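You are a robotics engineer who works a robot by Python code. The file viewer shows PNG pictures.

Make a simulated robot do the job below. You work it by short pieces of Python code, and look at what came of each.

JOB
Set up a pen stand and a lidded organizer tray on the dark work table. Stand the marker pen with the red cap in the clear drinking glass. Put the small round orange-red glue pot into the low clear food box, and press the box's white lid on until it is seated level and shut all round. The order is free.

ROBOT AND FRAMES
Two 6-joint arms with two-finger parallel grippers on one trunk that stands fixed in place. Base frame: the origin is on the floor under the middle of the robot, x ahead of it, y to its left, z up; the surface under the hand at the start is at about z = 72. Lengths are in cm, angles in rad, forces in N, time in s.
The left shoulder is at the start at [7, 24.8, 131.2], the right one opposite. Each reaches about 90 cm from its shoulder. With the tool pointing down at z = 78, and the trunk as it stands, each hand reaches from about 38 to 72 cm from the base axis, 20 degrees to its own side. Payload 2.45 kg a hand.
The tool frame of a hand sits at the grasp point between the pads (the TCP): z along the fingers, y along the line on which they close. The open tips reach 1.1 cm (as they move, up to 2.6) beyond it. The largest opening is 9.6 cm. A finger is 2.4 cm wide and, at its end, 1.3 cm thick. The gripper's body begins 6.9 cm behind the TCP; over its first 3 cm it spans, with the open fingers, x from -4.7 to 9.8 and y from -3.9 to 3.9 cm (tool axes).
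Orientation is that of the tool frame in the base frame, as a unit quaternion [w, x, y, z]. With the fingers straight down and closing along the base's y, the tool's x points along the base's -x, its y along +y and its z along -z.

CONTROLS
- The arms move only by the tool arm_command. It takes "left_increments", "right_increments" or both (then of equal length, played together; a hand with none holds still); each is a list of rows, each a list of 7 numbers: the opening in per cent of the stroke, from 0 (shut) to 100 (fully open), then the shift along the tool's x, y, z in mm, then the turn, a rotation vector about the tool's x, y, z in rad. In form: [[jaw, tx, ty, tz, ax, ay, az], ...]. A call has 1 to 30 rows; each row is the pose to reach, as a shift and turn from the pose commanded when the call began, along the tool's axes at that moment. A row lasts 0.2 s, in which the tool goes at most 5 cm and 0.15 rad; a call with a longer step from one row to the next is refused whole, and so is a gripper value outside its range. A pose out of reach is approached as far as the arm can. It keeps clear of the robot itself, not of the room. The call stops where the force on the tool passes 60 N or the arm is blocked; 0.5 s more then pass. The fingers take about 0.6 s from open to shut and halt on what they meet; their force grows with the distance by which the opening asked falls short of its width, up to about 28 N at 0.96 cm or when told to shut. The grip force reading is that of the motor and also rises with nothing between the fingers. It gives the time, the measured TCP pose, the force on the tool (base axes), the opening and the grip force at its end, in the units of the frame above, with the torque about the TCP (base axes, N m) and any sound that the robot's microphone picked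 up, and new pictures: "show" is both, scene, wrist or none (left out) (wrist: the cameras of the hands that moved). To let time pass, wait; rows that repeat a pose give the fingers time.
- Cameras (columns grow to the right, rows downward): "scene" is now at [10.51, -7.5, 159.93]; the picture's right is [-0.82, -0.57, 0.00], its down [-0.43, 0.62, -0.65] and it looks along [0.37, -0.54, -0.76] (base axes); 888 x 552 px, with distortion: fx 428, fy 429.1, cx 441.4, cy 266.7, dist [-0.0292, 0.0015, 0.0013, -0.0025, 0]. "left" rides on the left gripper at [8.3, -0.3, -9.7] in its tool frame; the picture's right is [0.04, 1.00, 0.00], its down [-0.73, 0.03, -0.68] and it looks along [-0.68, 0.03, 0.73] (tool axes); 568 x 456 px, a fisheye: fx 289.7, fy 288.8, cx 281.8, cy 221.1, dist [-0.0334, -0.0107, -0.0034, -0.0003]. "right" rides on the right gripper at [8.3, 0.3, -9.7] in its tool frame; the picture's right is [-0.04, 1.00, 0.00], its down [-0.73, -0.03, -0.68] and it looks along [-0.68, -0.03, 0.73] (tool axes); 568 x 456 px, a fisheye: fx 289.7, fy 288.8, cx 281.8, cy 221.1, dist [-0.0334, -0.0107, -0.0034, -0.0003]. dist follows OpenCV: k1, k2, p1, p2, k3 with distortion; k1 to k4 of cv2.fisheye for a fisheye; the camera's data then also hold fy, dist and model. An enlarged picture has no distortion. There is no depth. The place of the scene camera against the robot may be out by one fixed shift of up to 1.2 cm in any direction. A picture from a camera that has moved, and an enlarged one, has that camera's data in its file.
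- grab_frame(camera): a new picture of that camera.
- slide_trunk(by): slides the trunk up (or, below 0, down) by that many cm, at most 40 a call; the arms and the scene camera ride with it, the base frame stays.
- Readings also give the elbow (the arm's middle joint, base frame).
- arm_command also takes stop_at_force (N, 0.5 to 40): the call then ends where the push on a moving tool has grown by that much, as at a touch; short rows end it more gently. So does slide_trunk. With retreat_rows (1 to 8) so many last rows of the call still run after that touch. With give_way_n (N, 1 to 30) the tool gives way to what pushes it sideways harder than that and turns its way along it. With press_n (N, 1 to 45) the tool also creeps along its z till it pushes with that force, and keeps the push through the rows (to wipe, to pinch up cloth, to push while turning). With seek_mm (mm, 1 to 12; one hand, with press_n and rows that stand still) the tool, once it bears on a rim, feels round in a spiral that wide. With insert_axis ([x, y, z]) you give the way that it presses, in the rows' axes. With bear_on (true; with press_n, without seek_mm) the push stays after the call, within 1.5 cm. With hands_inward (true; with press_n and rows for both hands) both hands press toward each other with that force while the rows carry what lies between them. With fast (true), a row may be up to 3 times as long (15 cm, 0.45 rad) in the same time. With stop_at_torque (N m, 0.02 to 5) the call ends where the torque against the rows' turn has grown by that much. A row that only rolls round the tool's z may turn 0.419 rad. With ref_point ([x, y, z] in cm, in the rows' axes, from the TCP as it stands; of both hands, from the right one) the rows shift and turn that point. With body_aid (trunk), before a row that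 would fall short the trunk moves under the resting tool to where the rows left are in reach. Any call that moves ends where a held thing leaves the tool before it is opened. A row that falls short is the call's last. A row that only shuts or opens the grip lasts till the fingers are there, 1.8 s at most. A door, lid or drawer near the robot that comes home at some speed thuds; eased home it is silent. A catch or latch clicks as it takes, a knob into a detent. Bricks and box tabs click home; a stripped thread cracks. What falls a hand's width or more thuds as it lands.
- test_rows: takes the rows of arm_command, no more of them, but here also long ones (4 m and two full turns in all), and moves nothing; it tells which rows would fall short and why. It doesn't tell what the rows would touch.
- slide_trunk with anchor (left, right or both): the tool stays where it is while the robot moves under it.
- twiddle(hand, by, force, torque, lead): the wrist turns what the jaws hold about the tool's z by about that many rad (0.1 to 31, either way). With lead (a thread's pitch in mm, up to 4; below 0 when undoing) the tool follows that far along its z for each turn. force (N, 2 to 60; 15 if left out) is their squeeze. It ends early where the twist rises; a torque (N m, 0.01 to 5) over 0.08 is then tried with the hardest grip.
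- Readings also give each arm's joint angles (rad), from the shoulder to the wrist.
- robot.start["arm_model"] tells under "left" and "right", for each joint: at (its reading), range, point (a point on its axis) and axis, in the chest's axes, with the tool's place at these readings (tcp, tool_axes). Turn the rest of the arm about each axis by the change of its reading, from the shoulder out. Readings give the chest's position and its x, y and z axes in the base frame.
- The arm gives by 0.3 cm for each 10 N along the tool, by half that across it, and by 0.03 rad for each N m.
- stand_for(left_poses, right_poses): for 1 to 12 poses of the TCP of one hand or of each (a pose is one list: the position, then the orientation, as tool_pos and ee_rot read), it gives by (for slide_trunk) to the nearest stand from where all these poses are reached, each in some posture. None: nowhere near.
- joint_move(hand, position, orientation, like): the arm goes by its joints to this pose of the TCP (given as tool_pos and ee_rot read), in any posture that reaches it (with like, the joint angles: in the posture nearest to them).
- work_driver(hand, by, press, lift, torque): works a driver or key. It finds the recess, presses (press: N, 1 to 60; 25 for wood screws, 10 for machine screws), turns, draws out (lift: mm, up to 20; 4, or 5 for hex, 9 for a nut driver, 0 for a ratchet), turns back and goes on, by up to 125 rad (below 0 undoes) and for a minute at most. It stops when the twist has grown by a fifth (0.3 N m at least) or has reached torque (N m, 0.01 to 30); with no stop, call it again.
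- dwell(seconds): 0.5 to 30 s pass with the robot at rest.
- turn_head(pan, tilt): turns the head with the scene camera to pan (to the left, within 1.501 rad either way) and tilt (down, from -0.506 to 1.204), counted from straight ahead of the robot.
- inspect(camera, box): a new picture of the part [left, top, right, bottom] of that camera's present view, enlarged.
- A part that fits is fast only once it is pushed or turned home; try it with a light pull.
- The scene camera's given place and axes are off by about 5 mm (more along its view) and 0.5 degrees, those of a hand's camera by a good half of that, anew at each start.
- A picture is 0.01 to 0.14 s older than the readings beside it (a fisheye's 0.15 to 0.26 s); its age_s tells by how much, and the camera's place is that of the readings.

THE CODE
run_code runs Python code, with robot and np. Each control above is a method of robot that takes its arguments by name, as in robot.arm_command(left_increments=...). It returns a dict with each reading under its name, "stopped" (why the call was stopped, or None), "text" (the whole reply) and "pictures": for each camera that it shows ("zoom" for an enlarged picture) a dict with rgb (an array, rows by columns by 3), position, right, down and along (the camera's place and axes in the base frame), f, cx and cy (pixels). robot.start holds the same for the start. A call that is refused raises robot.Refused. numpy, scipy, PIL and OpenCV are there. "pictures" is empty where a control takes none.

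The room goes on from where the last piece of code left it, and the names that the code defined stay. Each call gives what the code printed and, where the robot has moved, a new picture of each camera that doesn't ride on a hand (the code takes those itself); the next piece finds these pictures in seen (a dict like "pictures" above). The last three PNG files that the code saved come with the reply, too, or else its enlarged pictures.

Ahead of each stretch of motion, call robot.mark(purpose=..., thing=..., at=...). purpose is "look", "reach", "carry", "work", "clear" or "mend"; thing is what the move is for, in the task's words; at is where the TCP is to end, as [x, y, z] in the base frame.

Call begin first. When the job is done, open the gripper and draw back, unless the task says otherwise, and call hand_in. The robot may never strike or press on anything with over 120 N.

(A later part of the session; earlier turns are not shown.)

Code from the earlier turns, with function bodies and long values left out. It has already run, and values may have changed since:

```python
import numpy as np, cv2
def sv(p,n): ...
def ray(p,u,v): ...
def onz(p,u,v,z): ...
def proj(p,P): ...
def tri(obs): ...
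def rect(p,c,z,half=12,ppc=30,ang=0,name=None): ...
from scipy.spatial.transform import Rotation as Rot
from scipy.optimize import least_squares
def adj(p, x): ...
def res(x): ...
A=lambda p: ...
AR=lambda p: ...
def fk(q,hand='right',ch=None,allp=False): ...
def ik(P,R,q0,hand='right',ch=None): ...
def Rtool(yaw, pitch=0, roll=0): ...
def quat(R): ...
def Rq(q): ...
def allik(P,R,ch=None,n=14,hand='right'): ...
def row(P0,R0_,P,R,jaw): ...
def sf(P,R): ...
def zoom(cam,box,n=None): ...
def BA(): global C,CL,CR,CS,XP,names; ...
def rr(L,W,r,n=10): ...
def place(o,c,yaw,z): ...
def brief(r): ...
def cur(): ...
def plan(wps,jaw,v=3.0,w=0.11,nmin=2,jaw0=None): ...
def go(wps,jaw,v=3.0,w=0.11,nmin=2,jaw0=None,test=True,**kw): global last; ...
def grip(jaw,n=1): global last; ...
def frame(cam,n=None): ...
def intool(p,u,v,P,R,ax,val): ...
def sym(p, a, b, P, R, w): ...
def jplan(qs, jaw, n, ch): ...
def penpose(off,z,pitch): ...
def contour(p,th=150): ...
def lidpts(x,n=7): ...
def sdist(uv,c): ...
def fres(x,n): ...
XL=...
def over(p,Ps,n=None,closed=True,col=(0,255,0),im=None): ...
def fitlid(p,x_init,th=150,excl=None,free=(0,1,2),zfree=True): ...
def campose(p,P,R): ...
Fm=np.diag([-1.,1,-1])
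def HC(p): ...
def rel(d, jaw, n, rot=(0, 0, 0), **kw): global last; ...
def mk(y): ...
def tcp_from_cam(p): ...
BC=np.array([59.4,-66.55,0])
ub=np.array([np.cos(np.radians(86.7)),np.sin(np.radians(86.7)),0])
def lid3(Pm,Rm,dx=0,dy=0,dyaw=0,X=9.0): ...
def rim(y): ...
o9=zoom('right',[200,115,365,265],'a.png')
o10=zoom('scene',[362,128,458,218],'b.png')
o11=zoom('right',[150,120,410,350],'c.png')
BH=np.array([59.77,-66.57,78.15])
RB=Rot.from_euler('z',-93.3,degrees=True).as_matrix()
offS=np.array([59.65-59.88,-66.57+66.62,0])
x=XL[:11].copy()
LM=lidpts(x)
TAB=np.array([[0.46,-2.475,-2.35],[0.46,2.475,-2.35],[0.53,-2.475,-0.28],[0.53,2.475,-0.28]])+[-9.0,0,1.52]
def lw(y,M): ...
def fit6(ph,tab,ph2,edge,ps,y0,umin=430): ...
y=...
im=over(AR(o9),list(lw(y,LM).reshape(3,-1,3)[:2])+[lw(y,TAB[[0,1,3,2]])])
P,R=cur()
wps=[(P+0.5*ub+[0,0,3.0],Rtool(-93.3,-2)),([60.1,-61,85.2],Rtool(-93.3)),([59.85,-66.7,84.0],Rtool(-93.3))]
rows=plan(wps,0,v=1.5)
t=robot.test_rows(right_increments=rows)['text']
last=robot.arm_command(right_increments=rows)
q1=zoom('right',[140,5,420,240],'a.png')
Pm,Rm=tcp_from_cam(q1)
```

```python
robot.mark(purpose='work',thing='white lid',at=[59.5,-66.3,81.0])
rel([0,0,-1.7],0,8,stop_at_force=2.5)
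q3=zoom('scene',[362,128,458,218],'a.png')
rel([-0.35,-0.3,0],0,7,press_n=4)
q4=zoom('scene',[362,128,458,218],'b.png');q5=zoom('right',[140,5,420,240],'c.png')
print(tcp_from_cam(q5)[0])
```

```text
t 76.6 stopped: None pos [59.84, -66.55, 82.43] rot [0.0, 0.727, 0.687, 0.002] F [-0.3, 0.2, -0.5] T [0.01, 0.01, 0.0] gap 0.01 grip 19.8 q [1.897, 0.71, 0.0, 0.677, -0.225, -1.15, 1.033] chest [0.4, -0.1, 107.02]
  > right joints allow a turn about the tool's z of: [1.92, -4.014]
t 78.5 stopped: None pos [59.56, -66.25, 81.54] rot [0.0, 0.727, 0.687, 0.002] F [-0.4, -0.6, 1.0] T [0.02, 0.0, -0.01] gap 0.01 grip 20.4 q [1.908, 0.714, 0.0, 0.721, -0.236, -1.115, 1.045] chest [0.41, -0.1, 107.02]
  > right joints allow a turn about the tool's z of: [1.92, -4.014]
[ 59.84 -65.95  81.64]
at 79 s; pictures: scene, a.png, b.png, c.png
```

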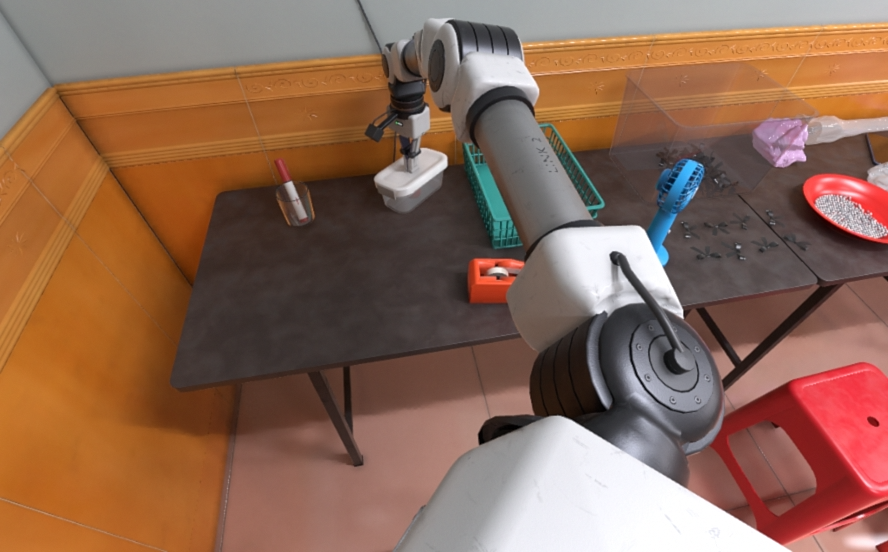

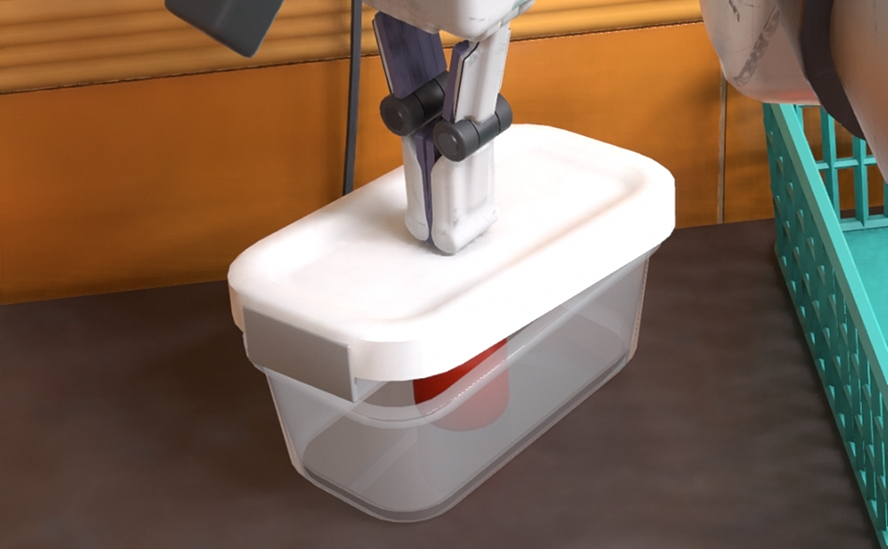

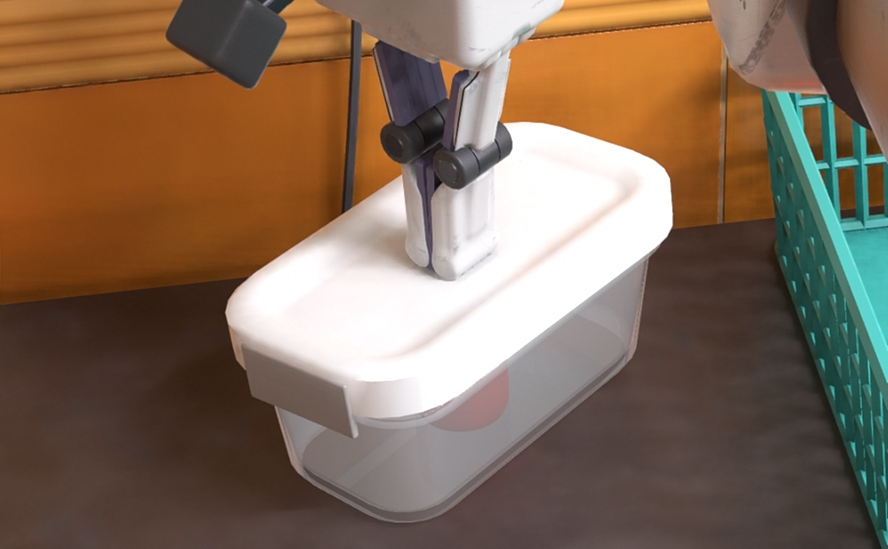

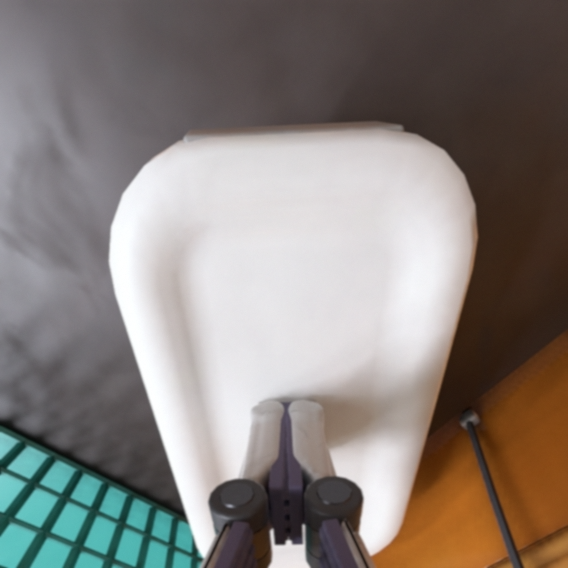

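```python
def fit6b(ph,ps,y0,hmask,smask):
    cs=contour(A(ps),205);cs=cs[smask(cs)];cs=cs[np.abs(sdist(proj(A(ps),lw(y0,LM)+offS),cs))<25]
    ch_=contour(AR(ph),160);ch_=ch_[hmask(ch_)];ch_=ch_[np.abs(sdist(proj(AR(ph),lw(y0,LM)),ch_))<25]
    def f(y): return np.r_[sdist(proj(AR(ph),lw(y,LM)),ch_)/1.5,sdist(proj(A(ps),lw(y,LM)+offS),cs)/1.5]
    so=least_squares(f,y0,loss='soft_l1');so=least_squares(f,so.x,loss='cauchy');y=so.x
    print('shift',y[:3],'rot deg',np.degrees(y[3:]),so.cost/len(so.fun))
    Ry=Rot.from_rotvec(y[3:]).as_matrix()
    print('skirt',np.array([[-5.5,-4.83,0],[-5.5,4.83,0],[5.5,-4.83,0],[5.5,4.83,0],[8.43,0,0],[-8.43,0,0]])@Ry.T+y[:3])
    return y
hm=lambda c:(c[:,1]>145)&(c[:,1]<470)&((c[:,0]<200)|(c[:,0]>380))
sm=lambda c:(c[:,0]>520)|((c[:,0]<395)&(c[:,1]<310))
y=fit6b(q5,q4,np.array([0,0.1,-0.5,-0.1,0,0]),hm,sm)
over(A(q4),(lw(y,LM)+offS).reshape(3,-1,3)[:2],'a.png');
```

```text
shift [-0.12  0.1  -0.51] rot deg [-7.29  0.58 -0.92] 0.6153058047857913
skirt [[-5.69 -4.6   0.15]
 [-5.54  4.98 -1.07]
 [ 5.31 -4.78  0.06]
 [ 5.46  4.8  -1.17]
 [ 8.31 -0.04 -0.58]
 [-8.54  0.24 -0.43]]
at 79 s; pictures: a.png
```

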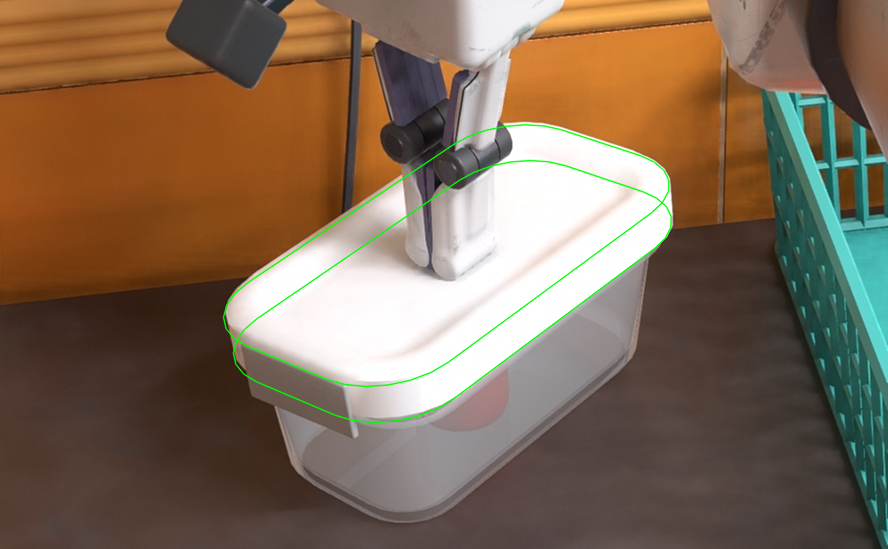

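```python
rel([0,-0.45,0],0,9,press_n=4)
q6=zoom('scene',[362,128,458,218],'a.png');q7=zoom('right',[140,5,420,240],'b.png')
print(tcp_from_cam(q7)[0])
y=fit6b(q7,q6,np.array([0,0,-0.8,-0.05,0,0]),hm,sm)
```

```text
t 80.5 stopped: None pos [59.05, -66.17, 80.99] rot [0.001, 0.726, 0.688, 0.003] F [2.1, 0.0, 2.9] T [-0.03, -0.02, 0.03] gap 0.01 grip 21.5 q [1.916, 0.721, 0.0, 0.756, -0.25, -1.084, 1.051] chest [0.39, -0.07, 107.02]
  > right joints allow a turn about the tool's z of: [1.92, -4.014]
[ 59.3  -65.99  81.02]
shift [-0.23 -0.08 -0.89] rot deg [-0.95 -0.33 -0.25] 0.33694969807034114
skirt [[-5.75 -4.88 -0.84]
 [-5.71  4.77 -1.  ]
 [ 5.25 -4.93 -0.78]
 [ 5.29  4.73 -0.94]
 [ 8.2  -0.11 -0.84]
 [-8.66 -0.04 -0.94]]
at 81 s; pictures: scene, a.png, b.png
```

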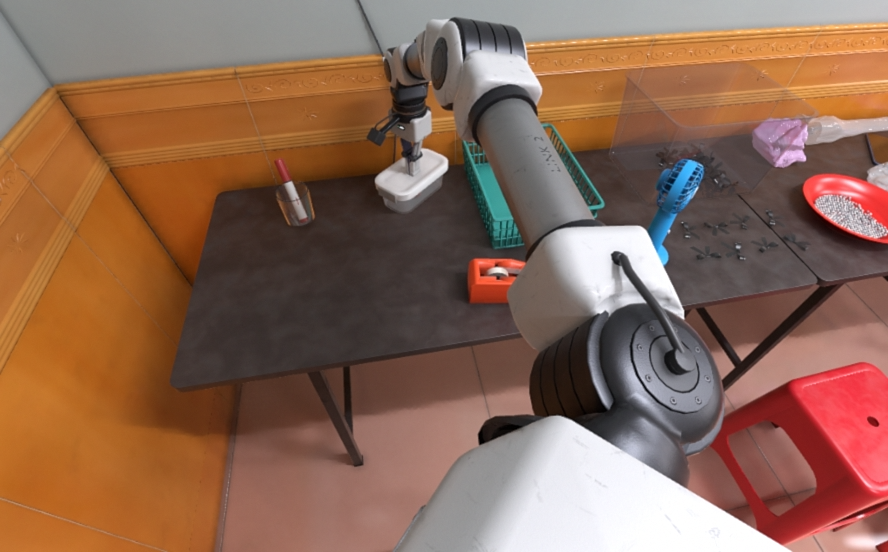

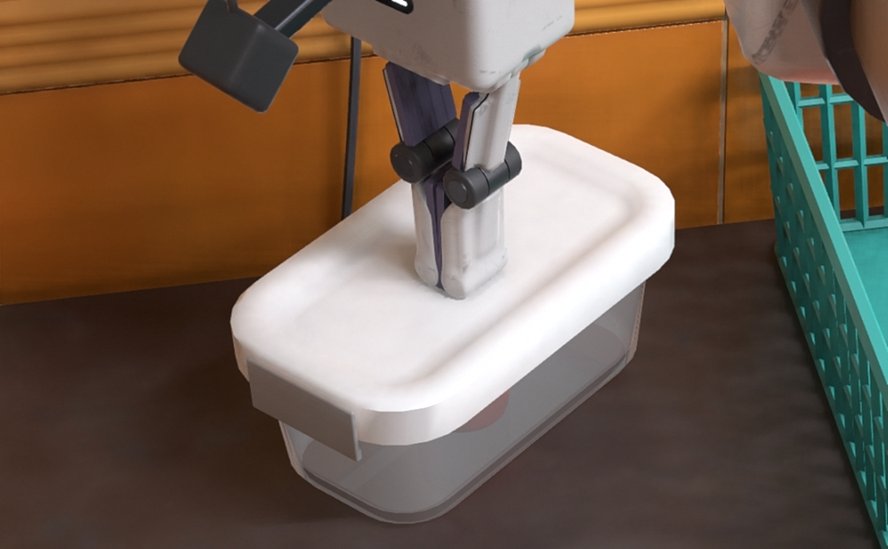

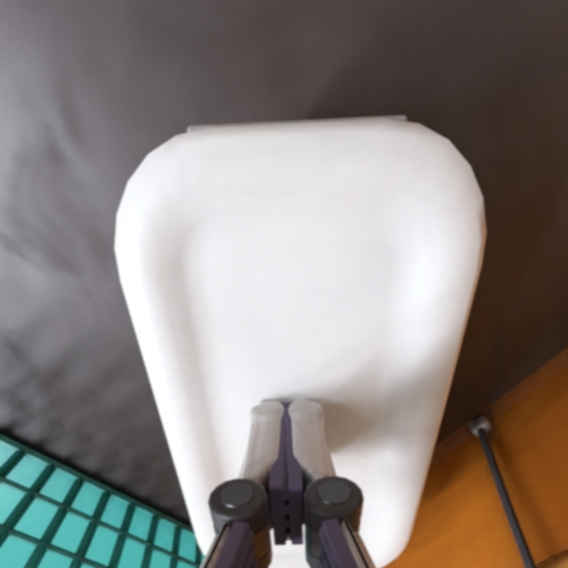

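```python
robot.mark(purpose='work',thing='white lid',at=[59.2,-66.2,80.7])
last=robot.arm_command(right_increments=[[0,0,0.8,0,0,0,0]]+[[0,0,1.3,0,0,0,0]]*9,press_n=40);brief(last)
q8=zoom('scene',[362,128,458,218],'a.png');q9=zoom('right',[140,5,420,240],'b.png')
print(tcp_from_cam(q9)[0])
y=fit6b(q9,q8,np.array([0,0,-1.0,0,0,0]),hm,sm)
```

```text
t 82.7 stopped: None pos [59.19, -66.13, 80.76] rot [0.007, 0.726, 0.688, 0.002] F [-3.5, -4.9, 38.3] T [-0.05, 0.08, 0.01] gap 0.01 grip 22.0 q [1.874, 0.712, 0.0, 0.709, -0.216, -1.091, 1.035] chest [-0.06, 0.2, 107.03]
  > right joints allow a turn about the tool's z of: [1.92, -4.014]
  > heard: snap
[ 59.18 -66.01  80.86]
shift [-0.22 -0.12 -1.01] rot deg [-1.86  0.05  0.43] 0.24569456963270728
skirt [[-5.68 -4.99 -0.85]
 [-5.76  4.67 -1.16]
 [ 5.32 -4.9  -0.86]
 [ 5.24  4.75 -1.17]
 [ 8.21 -0.05 -1.02]
 [-8.65 -0.18 -1.  ]]
at 83 s; pictures: scene, a.png, b.png
```

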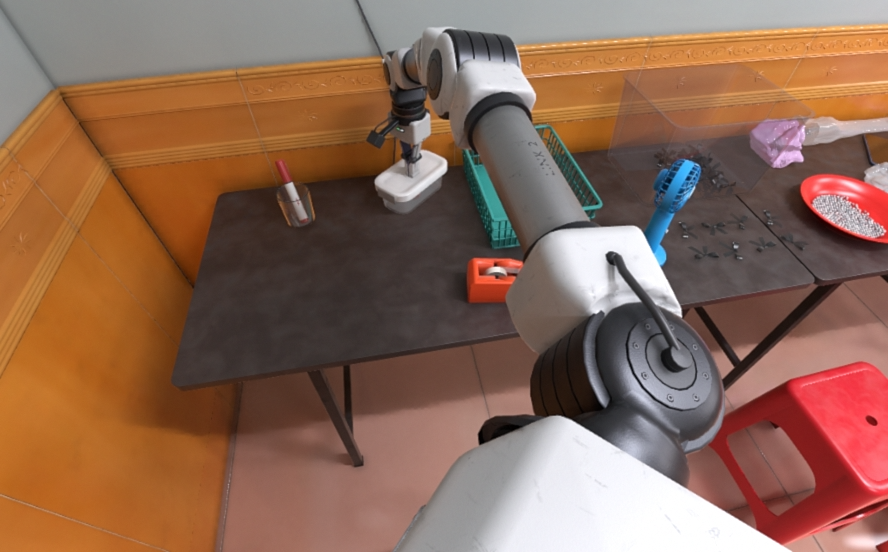

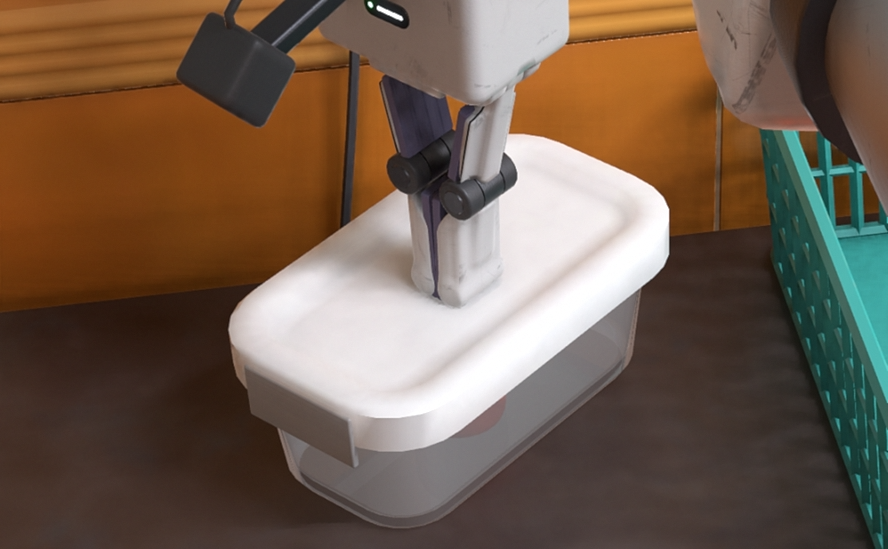

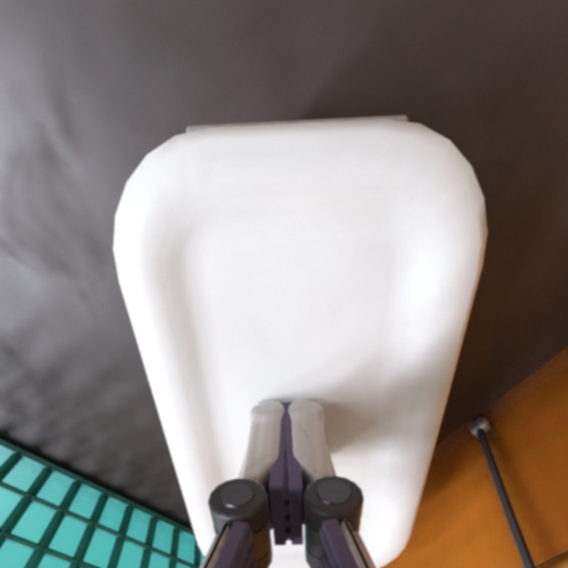

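```python
robot.mark(purpose='clear',thing='white lid',at=[59.2,-65.6,84.0])
rel([-0.5,0,4.0],0,7)
s1=zoom('scene',[362,128,458,218],'a.png');s2=zoom('right',[150,0,410,230],'b.png')
print(tcp_from_cam(s2)[0])
```

```text
t 84.6 stopped: None pos [59.07, -65.71, 82.87] rot [0.0, 0.727, 0.687, 0.001] F [0.3, 0.0, 0.5] T [0.01, 0.02, 0.02] gap 0.01 grip 19.8 q [1.97, 0.721, 0.0, 0.785, -0.284, -1.105, 1.075] chest [0.36, -0.15, 106.98]
  > right joints allow a turn about the tool's z of: [1.92, -4.014]
[ 59.13 -65.67  82.98]
at 85 s; pictures: scene, a.png, b.png
```

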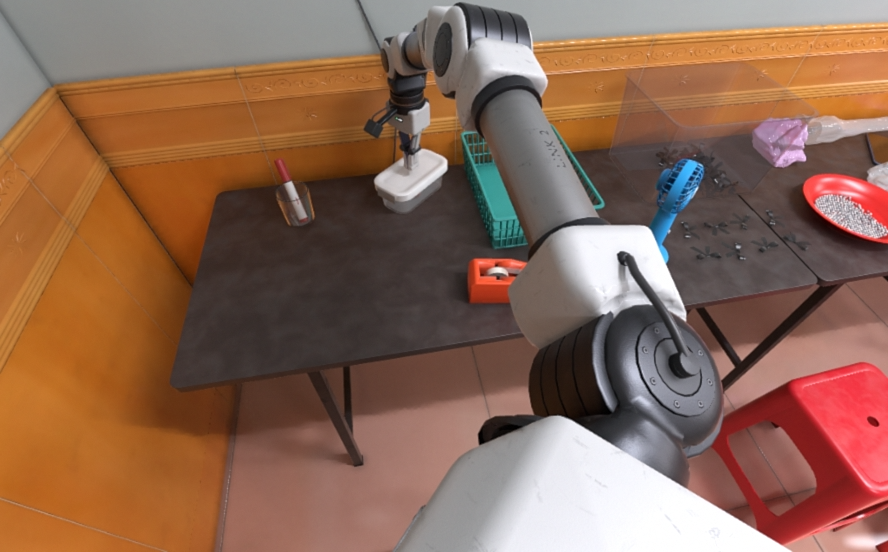

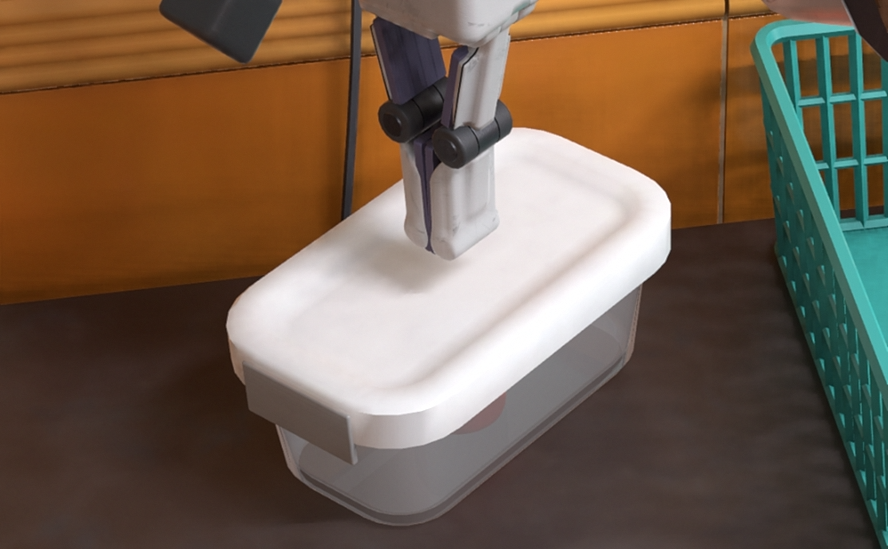

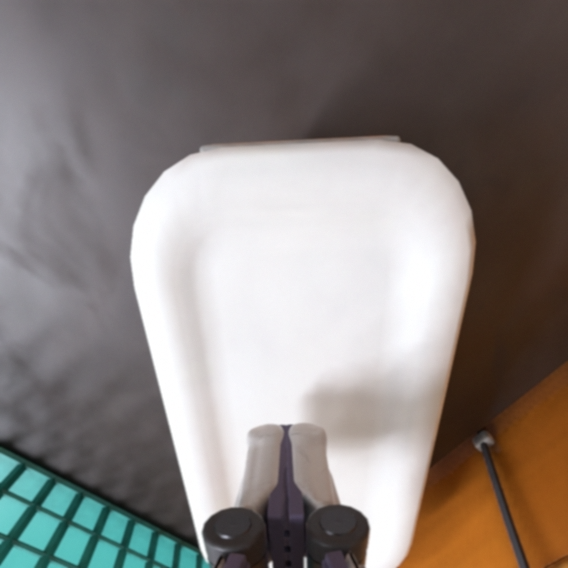

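```python
s3=zoom('scene',[368,170,418,218],'b.png');s4=zoom('right',[215,0,345,50],'c.png')
def fitS(ps,y0,mask,th=150):
    cs=contour(A(ps),th);cs=cs[mask(cs)];cs=cs[np.abs(sdist(proj(A(ps),lw(y0,LM)+offS),cs))<14]
    f=lambda y:np.r_[sdist(proj(A(ps),lw(y,LM)+offS),cs)-y0[0]*0]
    so=least_squares(f,y0,loss='soft_l1');so=least_squares(f,so.x,loss='cauchy',f_scale=.7);y=so.x
    print('shift',y[:3],'rot deg',np.degrees(y[3:]),np.median(np.abs(so.fun)));return y
mk2=lambda c:(c[:,0]>520)|((c[:,0]<395)&(c[:,1]<325)&(c[:,1]>190))|((c[:,0]>410)&(c[:,1]>300))
ys=fitS(s1,np.array([-.25,-.1,-1.0,0,0,0]),mk2)
fitS(q6,np.array([-.25,-.1,-.9,0,0,0]),mk2)
y=fit6b(s2,s1,np.array([-.2,-.1,-1.0,0,0,0]),lambda c:(c[:,1]>160)&(c[:,1]<490)&((c[:,0]<200)|(c[:,0]>380)),mk2)
cs=contour(A(s1),150);cs=cs[mk2(cs)]
so=least_squares(lambda v:sdist(proj(A(s1),lw(np.r_[v[:2],-1.03,0,0,v[2]],LM)+offS),cs),[-.2,-.1,0],loss='cauchy');print('level fit',so.x,np.median(np.abs(so.fun)))
yl=np.r_[so.x[:2],-1.03,0,0,so.x[2]]
over(A(s1),list((lw(yl,LM)+offS).reshape(3,-1,3)[:2])+[lw(yl,TAB[[0,1,3,2]])+offS],'a.png');
```

```text
shift [-0.36 -0.11 -0.89] rot deg [-0.37  0.3   0.31] 0.21018273025407552
shift [-0.21 -0.17 -0.78] rot deg [-0.3   0.34  0.41] 0.19631258299233423
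shift [-0.25 -0.14 -0.96] rot deg [-2.35  0.53  0.52] 0.369456515365446
skirt [[-5.71 -5.02 -0.71]
 [-5.8   4.63 -1.11]
 [ 5.29 -4.92 -0.81]
 [ 5.2   4.73 -1.21]
 [ 8.18 -0.07 -1.04]
 [-8.68 -0.22 -0.88]]
level fit [-0.23  0.03  0.  ] 0.20155662389845475
at 85 s; pictures: b.png, c.png, a.png
```

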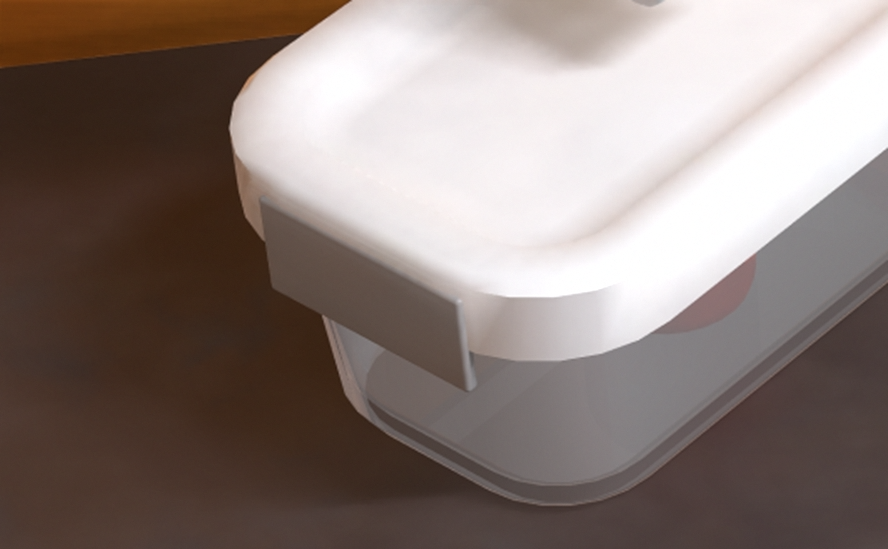

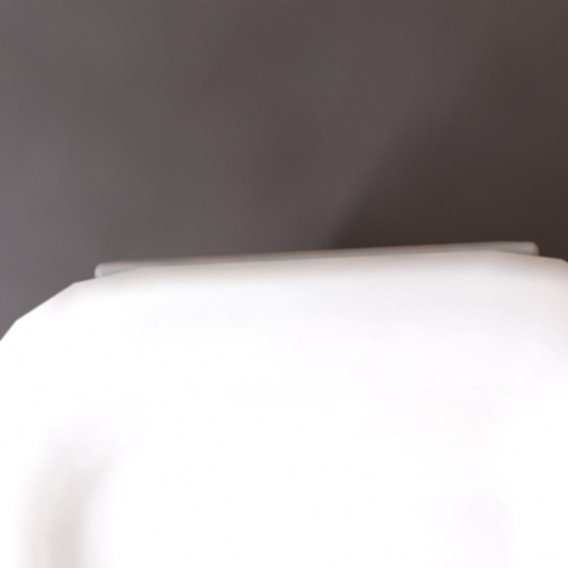

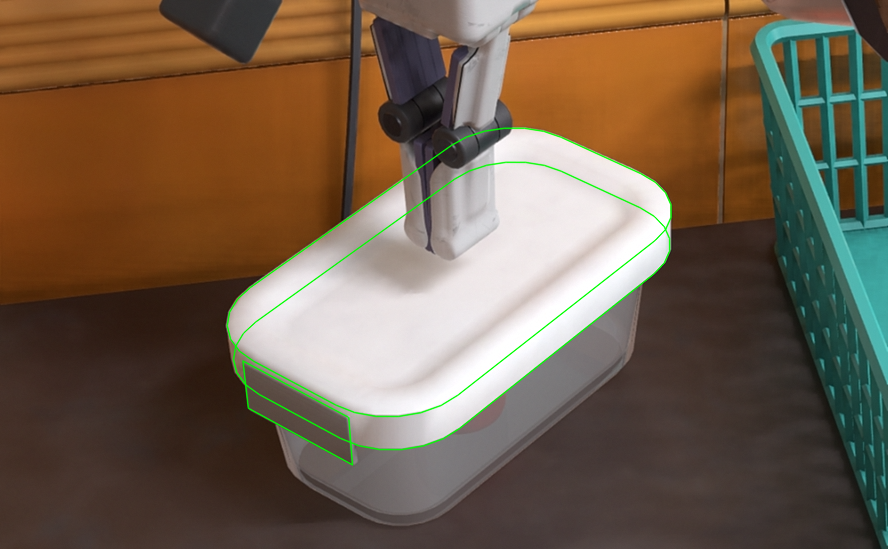

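```python
a,b=onz(HC(s4),95,264,-6.68),onz(HC(s4),538,241,-6.68);print(a,b);tm=(a+b)/2
P,R=cur();T=P+R@Fm@np.array([tm[0]-0.85,tm[1],-3.9]);print(T)
assert np.linalg.norm(T[:2]-(BC+9.5*ub)[:2])<0.8
robot.mark(purpose='reach',thing='white lid',at=list(map(float,T)))
go([(T+[0,0,3.4]-0.3*ub,None),(T+[0,0,2.0]+0.1*ub,None),(T,None)],72,v=1.3,jaw0=10)
t1=zoom('right',[200,115,365,265],'a.png');t2=zoom('scene',[362,128,458,218],'b.png')
```

```text
[-7.83 -2.27 -6.68] [-7.85  3.47 -6.68]
[ 60.17 -57.06  78.98]
t 87.4 stopped: None pos [60.34, -57.14, 78.94] rot [-0.002, 0.726, 0.688, -0.001] F [0.4, 0.4, 0.5] T [0.0, -0.01, 0.0] gap 6.88 grip 0.1 q [2.012, 0.621, 0.0, 1.073, -0.325, -0.89, 1.258] chest [0.38, -0.13, 106.98]
  > right joints allow a turn about the tool's z of: [1.745, -4.189]
at 87 s; pictures: scene, a.png, b.png
```

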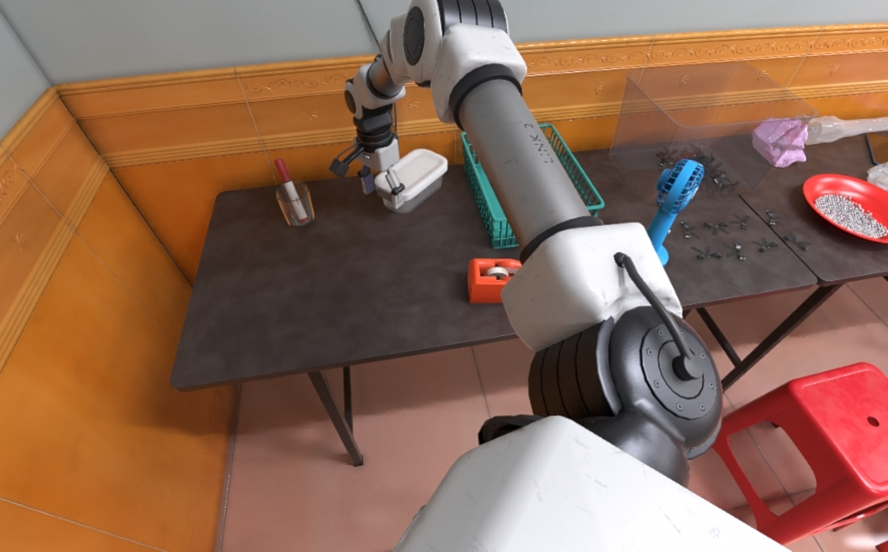

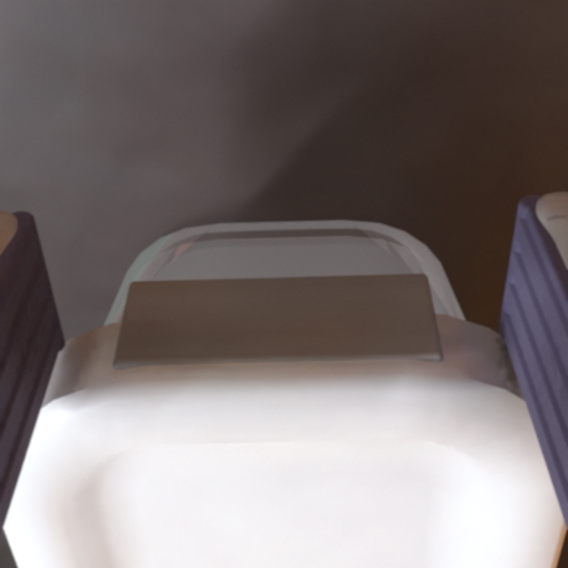

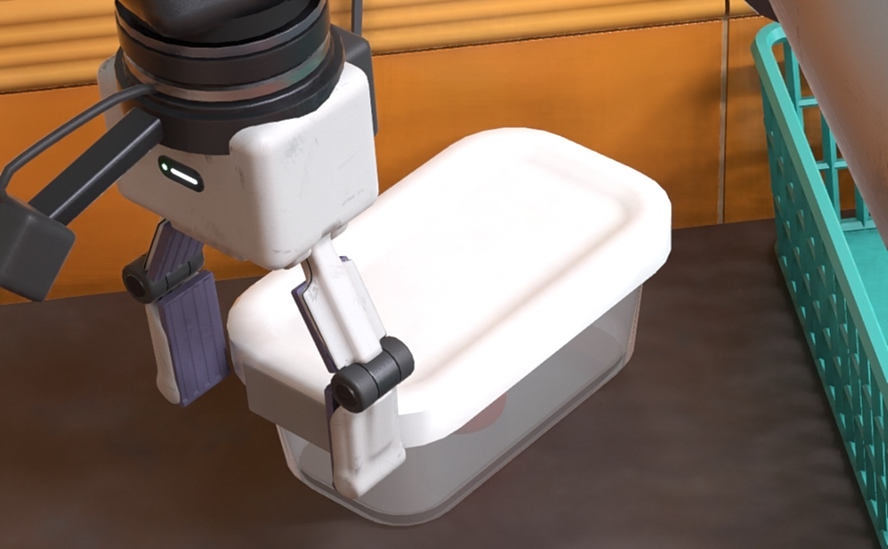

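```python
tb=[sym(HC(t1),a,b,np.zeros(3),np.eye(3),4.95) for a,b in [((130,282),(426,274)),((113,367),(443,360))]];print(tb)
m=np.mean(np.array(tb).reshape(-1,3),0);dx=float(np.clip(m[0]-0.8,-.3,.3));dy=float(m[1]);print(dx,dy)
robot.mark(purpose='work',thing='white lid',at=[60.2,-57.1,79.5])
last=robot.arm_command(right_increments=[[j,-10*dx,10*dy,0,0,0,0] for j in (63,56,51,46,40)]);brief(last)
t3=zoom('scene',[362,128,458,218],'a.png')
assert abs(last['right_finger_gap']-5.0)<0.25 and last['right_grasp_force']>20
rel([0,0,0.6],40,4,stop_at_force=4)
t4=zoom('scene',[362,128,458,218],'b.png');t5=zoom('right',[200,115,365,265],'c.png')
```

```text
[(array([ 0.84, -2.54, -3.01]), array([ 0.85,  2.41, -3.  ])), (array([ 0.87, -2.54, -0.85]), array([ 0.89,  2.41, -0.83]))]
0.06212212712516174 -0.06270607627076918
t 89.4 stopped: None pos [60.13, -57.04, 78.97] rot [-0.003, 0.727, 0.687, 0.0] F [-0.3, -0.5, 1.7] T [-0.05, 0.06, 0.03] gap 4.99 grip 26.8 q [2.014, 0.625, 0.0, 1.079, -0.325, -0.888, 1.258] chest [0.36, -0.12, 106.98]
  > right joints allow a turn about the tool's z of: [1.745, -4.189]
t 90.9 stopped: None pos [60.17, -57.14, 79.51] rot [-0.004, 0.727, 0.687, 0.003] F [0.6, 0.4, -1.3] T [0.14, 0.01, -0.01] gap 4.99 grip 26.8 q [2.03, 0.628, 0.0, 1.08, -0.326, -0.899, 1.257] chest [0.38, -0.14, 106.98]
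  > right joints allow a turn about the tool's z of: [1.745, -4.189]
at 91 s; pictures: scene, a.png, b.png, c.png
```

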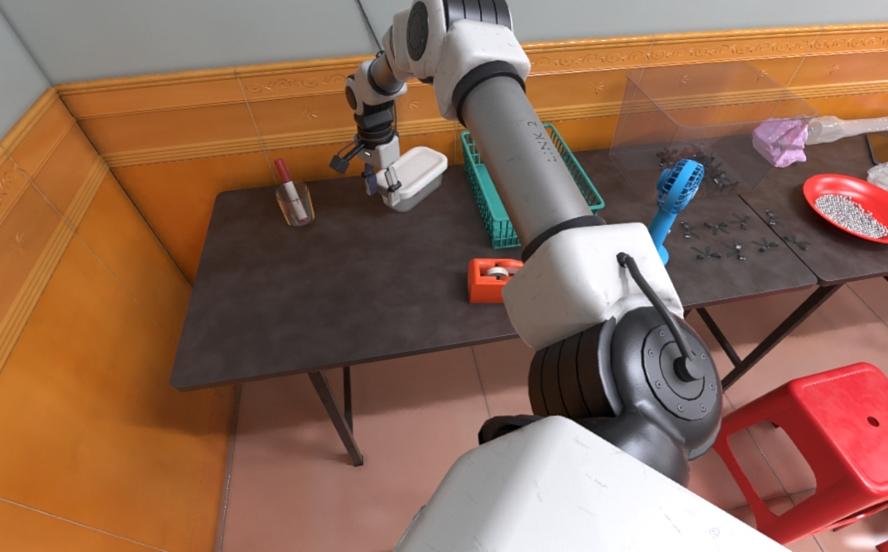

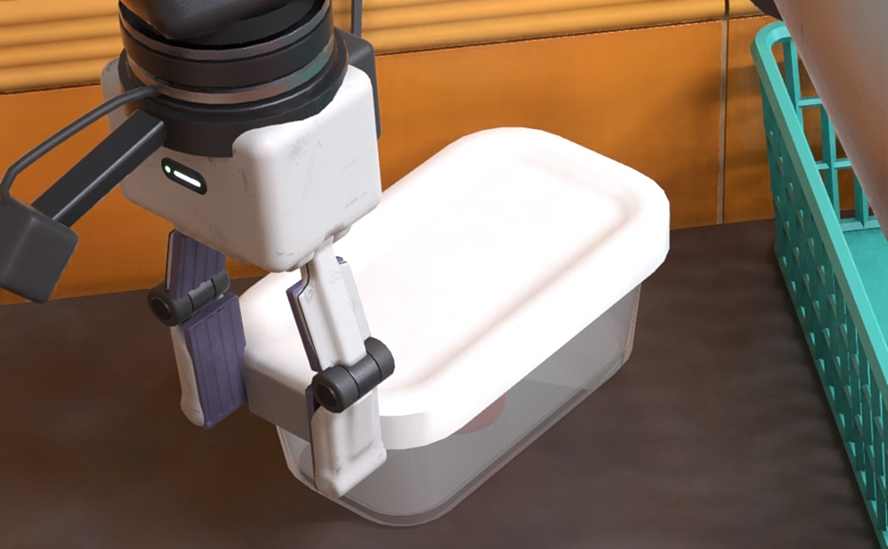

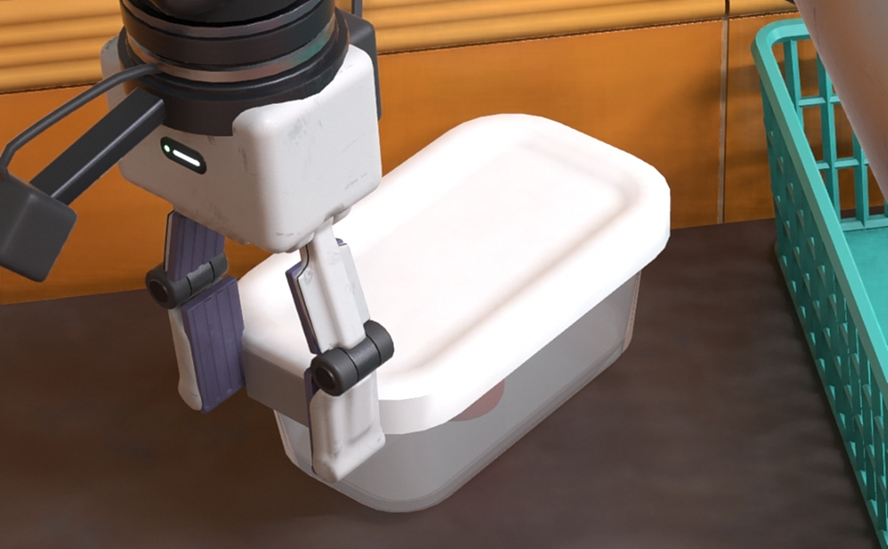

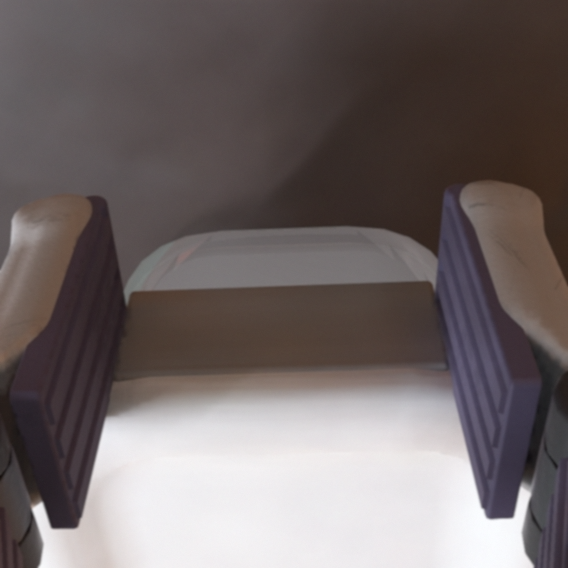

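```python
robot.mark(purpose='carry',thing='food box',at=[60.15,-57.05,78.97])
rel([0,0,-0.58],40,4,stop_at_force=4)
robot.mark(purpose='clear',thing='food box',at=[55,-48,92])
grip(66)
P,R=cur()
go([(P+2.5*ub+[0,0,1.0],None),([55,-48,92],None)],100,v=2.2,jaw0=66)
u1=zoom('scene',[362,128,458,218],'a.png');u2=zoom('scene',[250,145,340,235],'b.png');h15=frame('right','c.png')
```

```text
t 92.0 stopped: None pos [60.29, -57.03, 78.9] rot [-0.002, 0.727, 0.687, 0.0] F [1.3, 0.0, -1.9] T [0.1, 0.03, 0.03] gap 4.99 grip 27.0 q [2.014, 0.623, 0.0, 1.073, -0.325, -0.892, 1.258] chest [0.39, -0.14, 106.98]
  > right joints allow a turn about the tool's z of: [1.745, -4.189]
t 92.6 stopped: None pos [60.27, -57.02, 78.96] rot [-0.003, 0.727, 0.687, 0.0] F [-0.5, 0.5, 0.6] T [0.01, -0.01, 0.01] gap 6.4 grip 0.0 q [2.012, 0.623, 0.0, 1.073, -0.321, -0.892, 1.257] chest [0.37, -0.12, 106.98]
  > right joints allow a turn about the tool's z of: [1.745, -4.189]
t 95.5 stopped: None pos [54.93, -48.17, 92.02] rot [0.0, 0.726, 0.688, 0.002] F [0.0, 0.2, 0.7] T [0.02, -0.03, -0.03] gap 9.6 grip 0.0 q [2.492, 0.606, 0.0, 1.571, -0.602, -0.913, 1.623] chest [0.36, -0.1, 106.98]
  > right joints allow a turn about the tool's z of: [1.396, -4.538]
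at 95 s; pictures: scene, a.png, b.png, c.png
```

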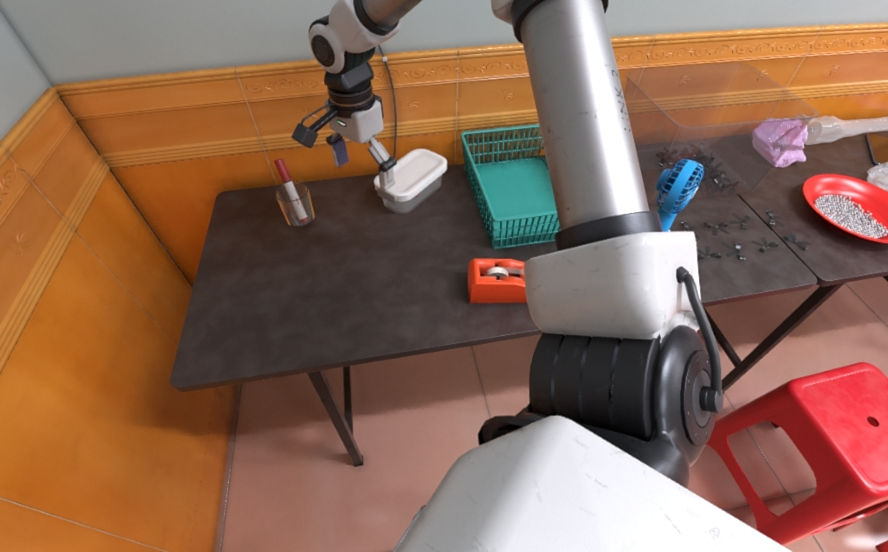

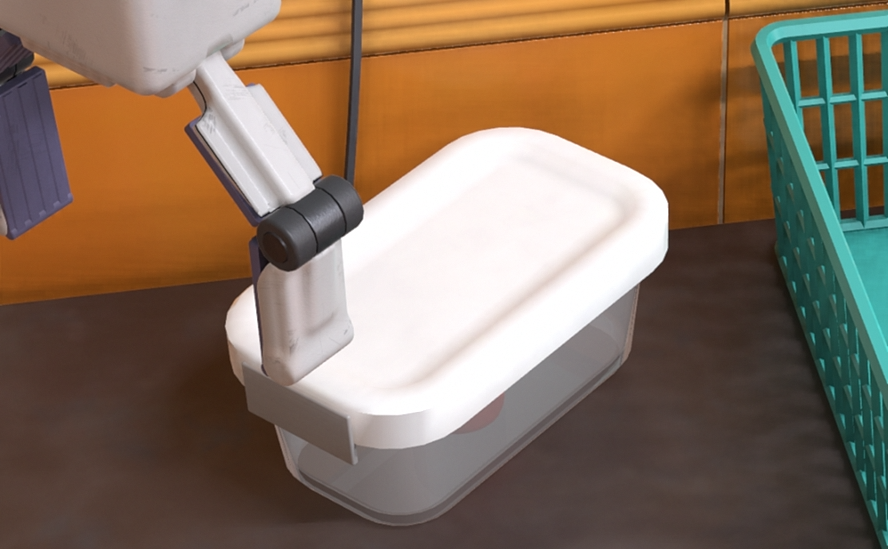

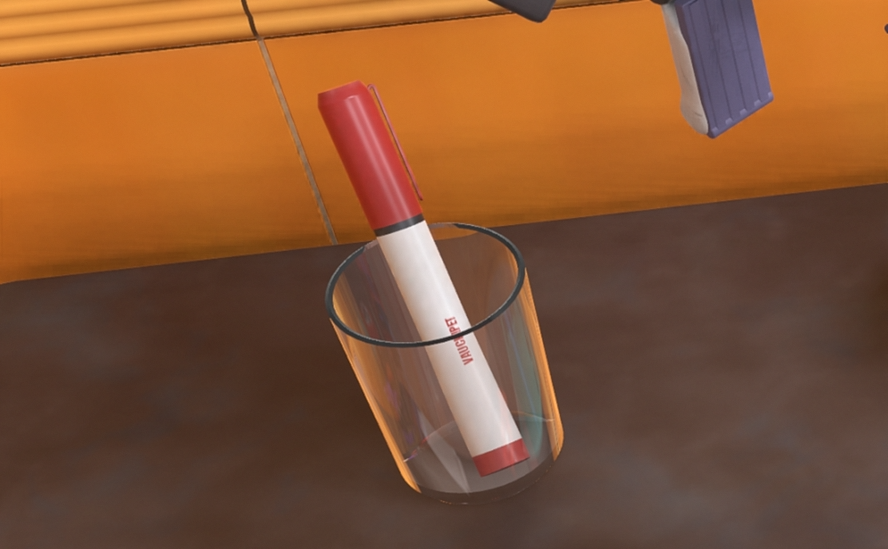

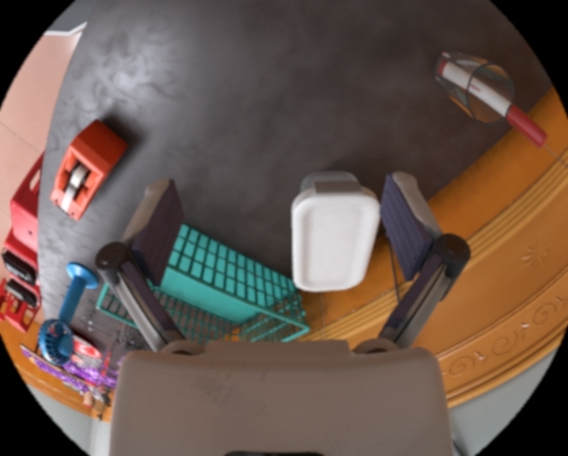

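Request:
hand_in()

```text
Handed in.
```

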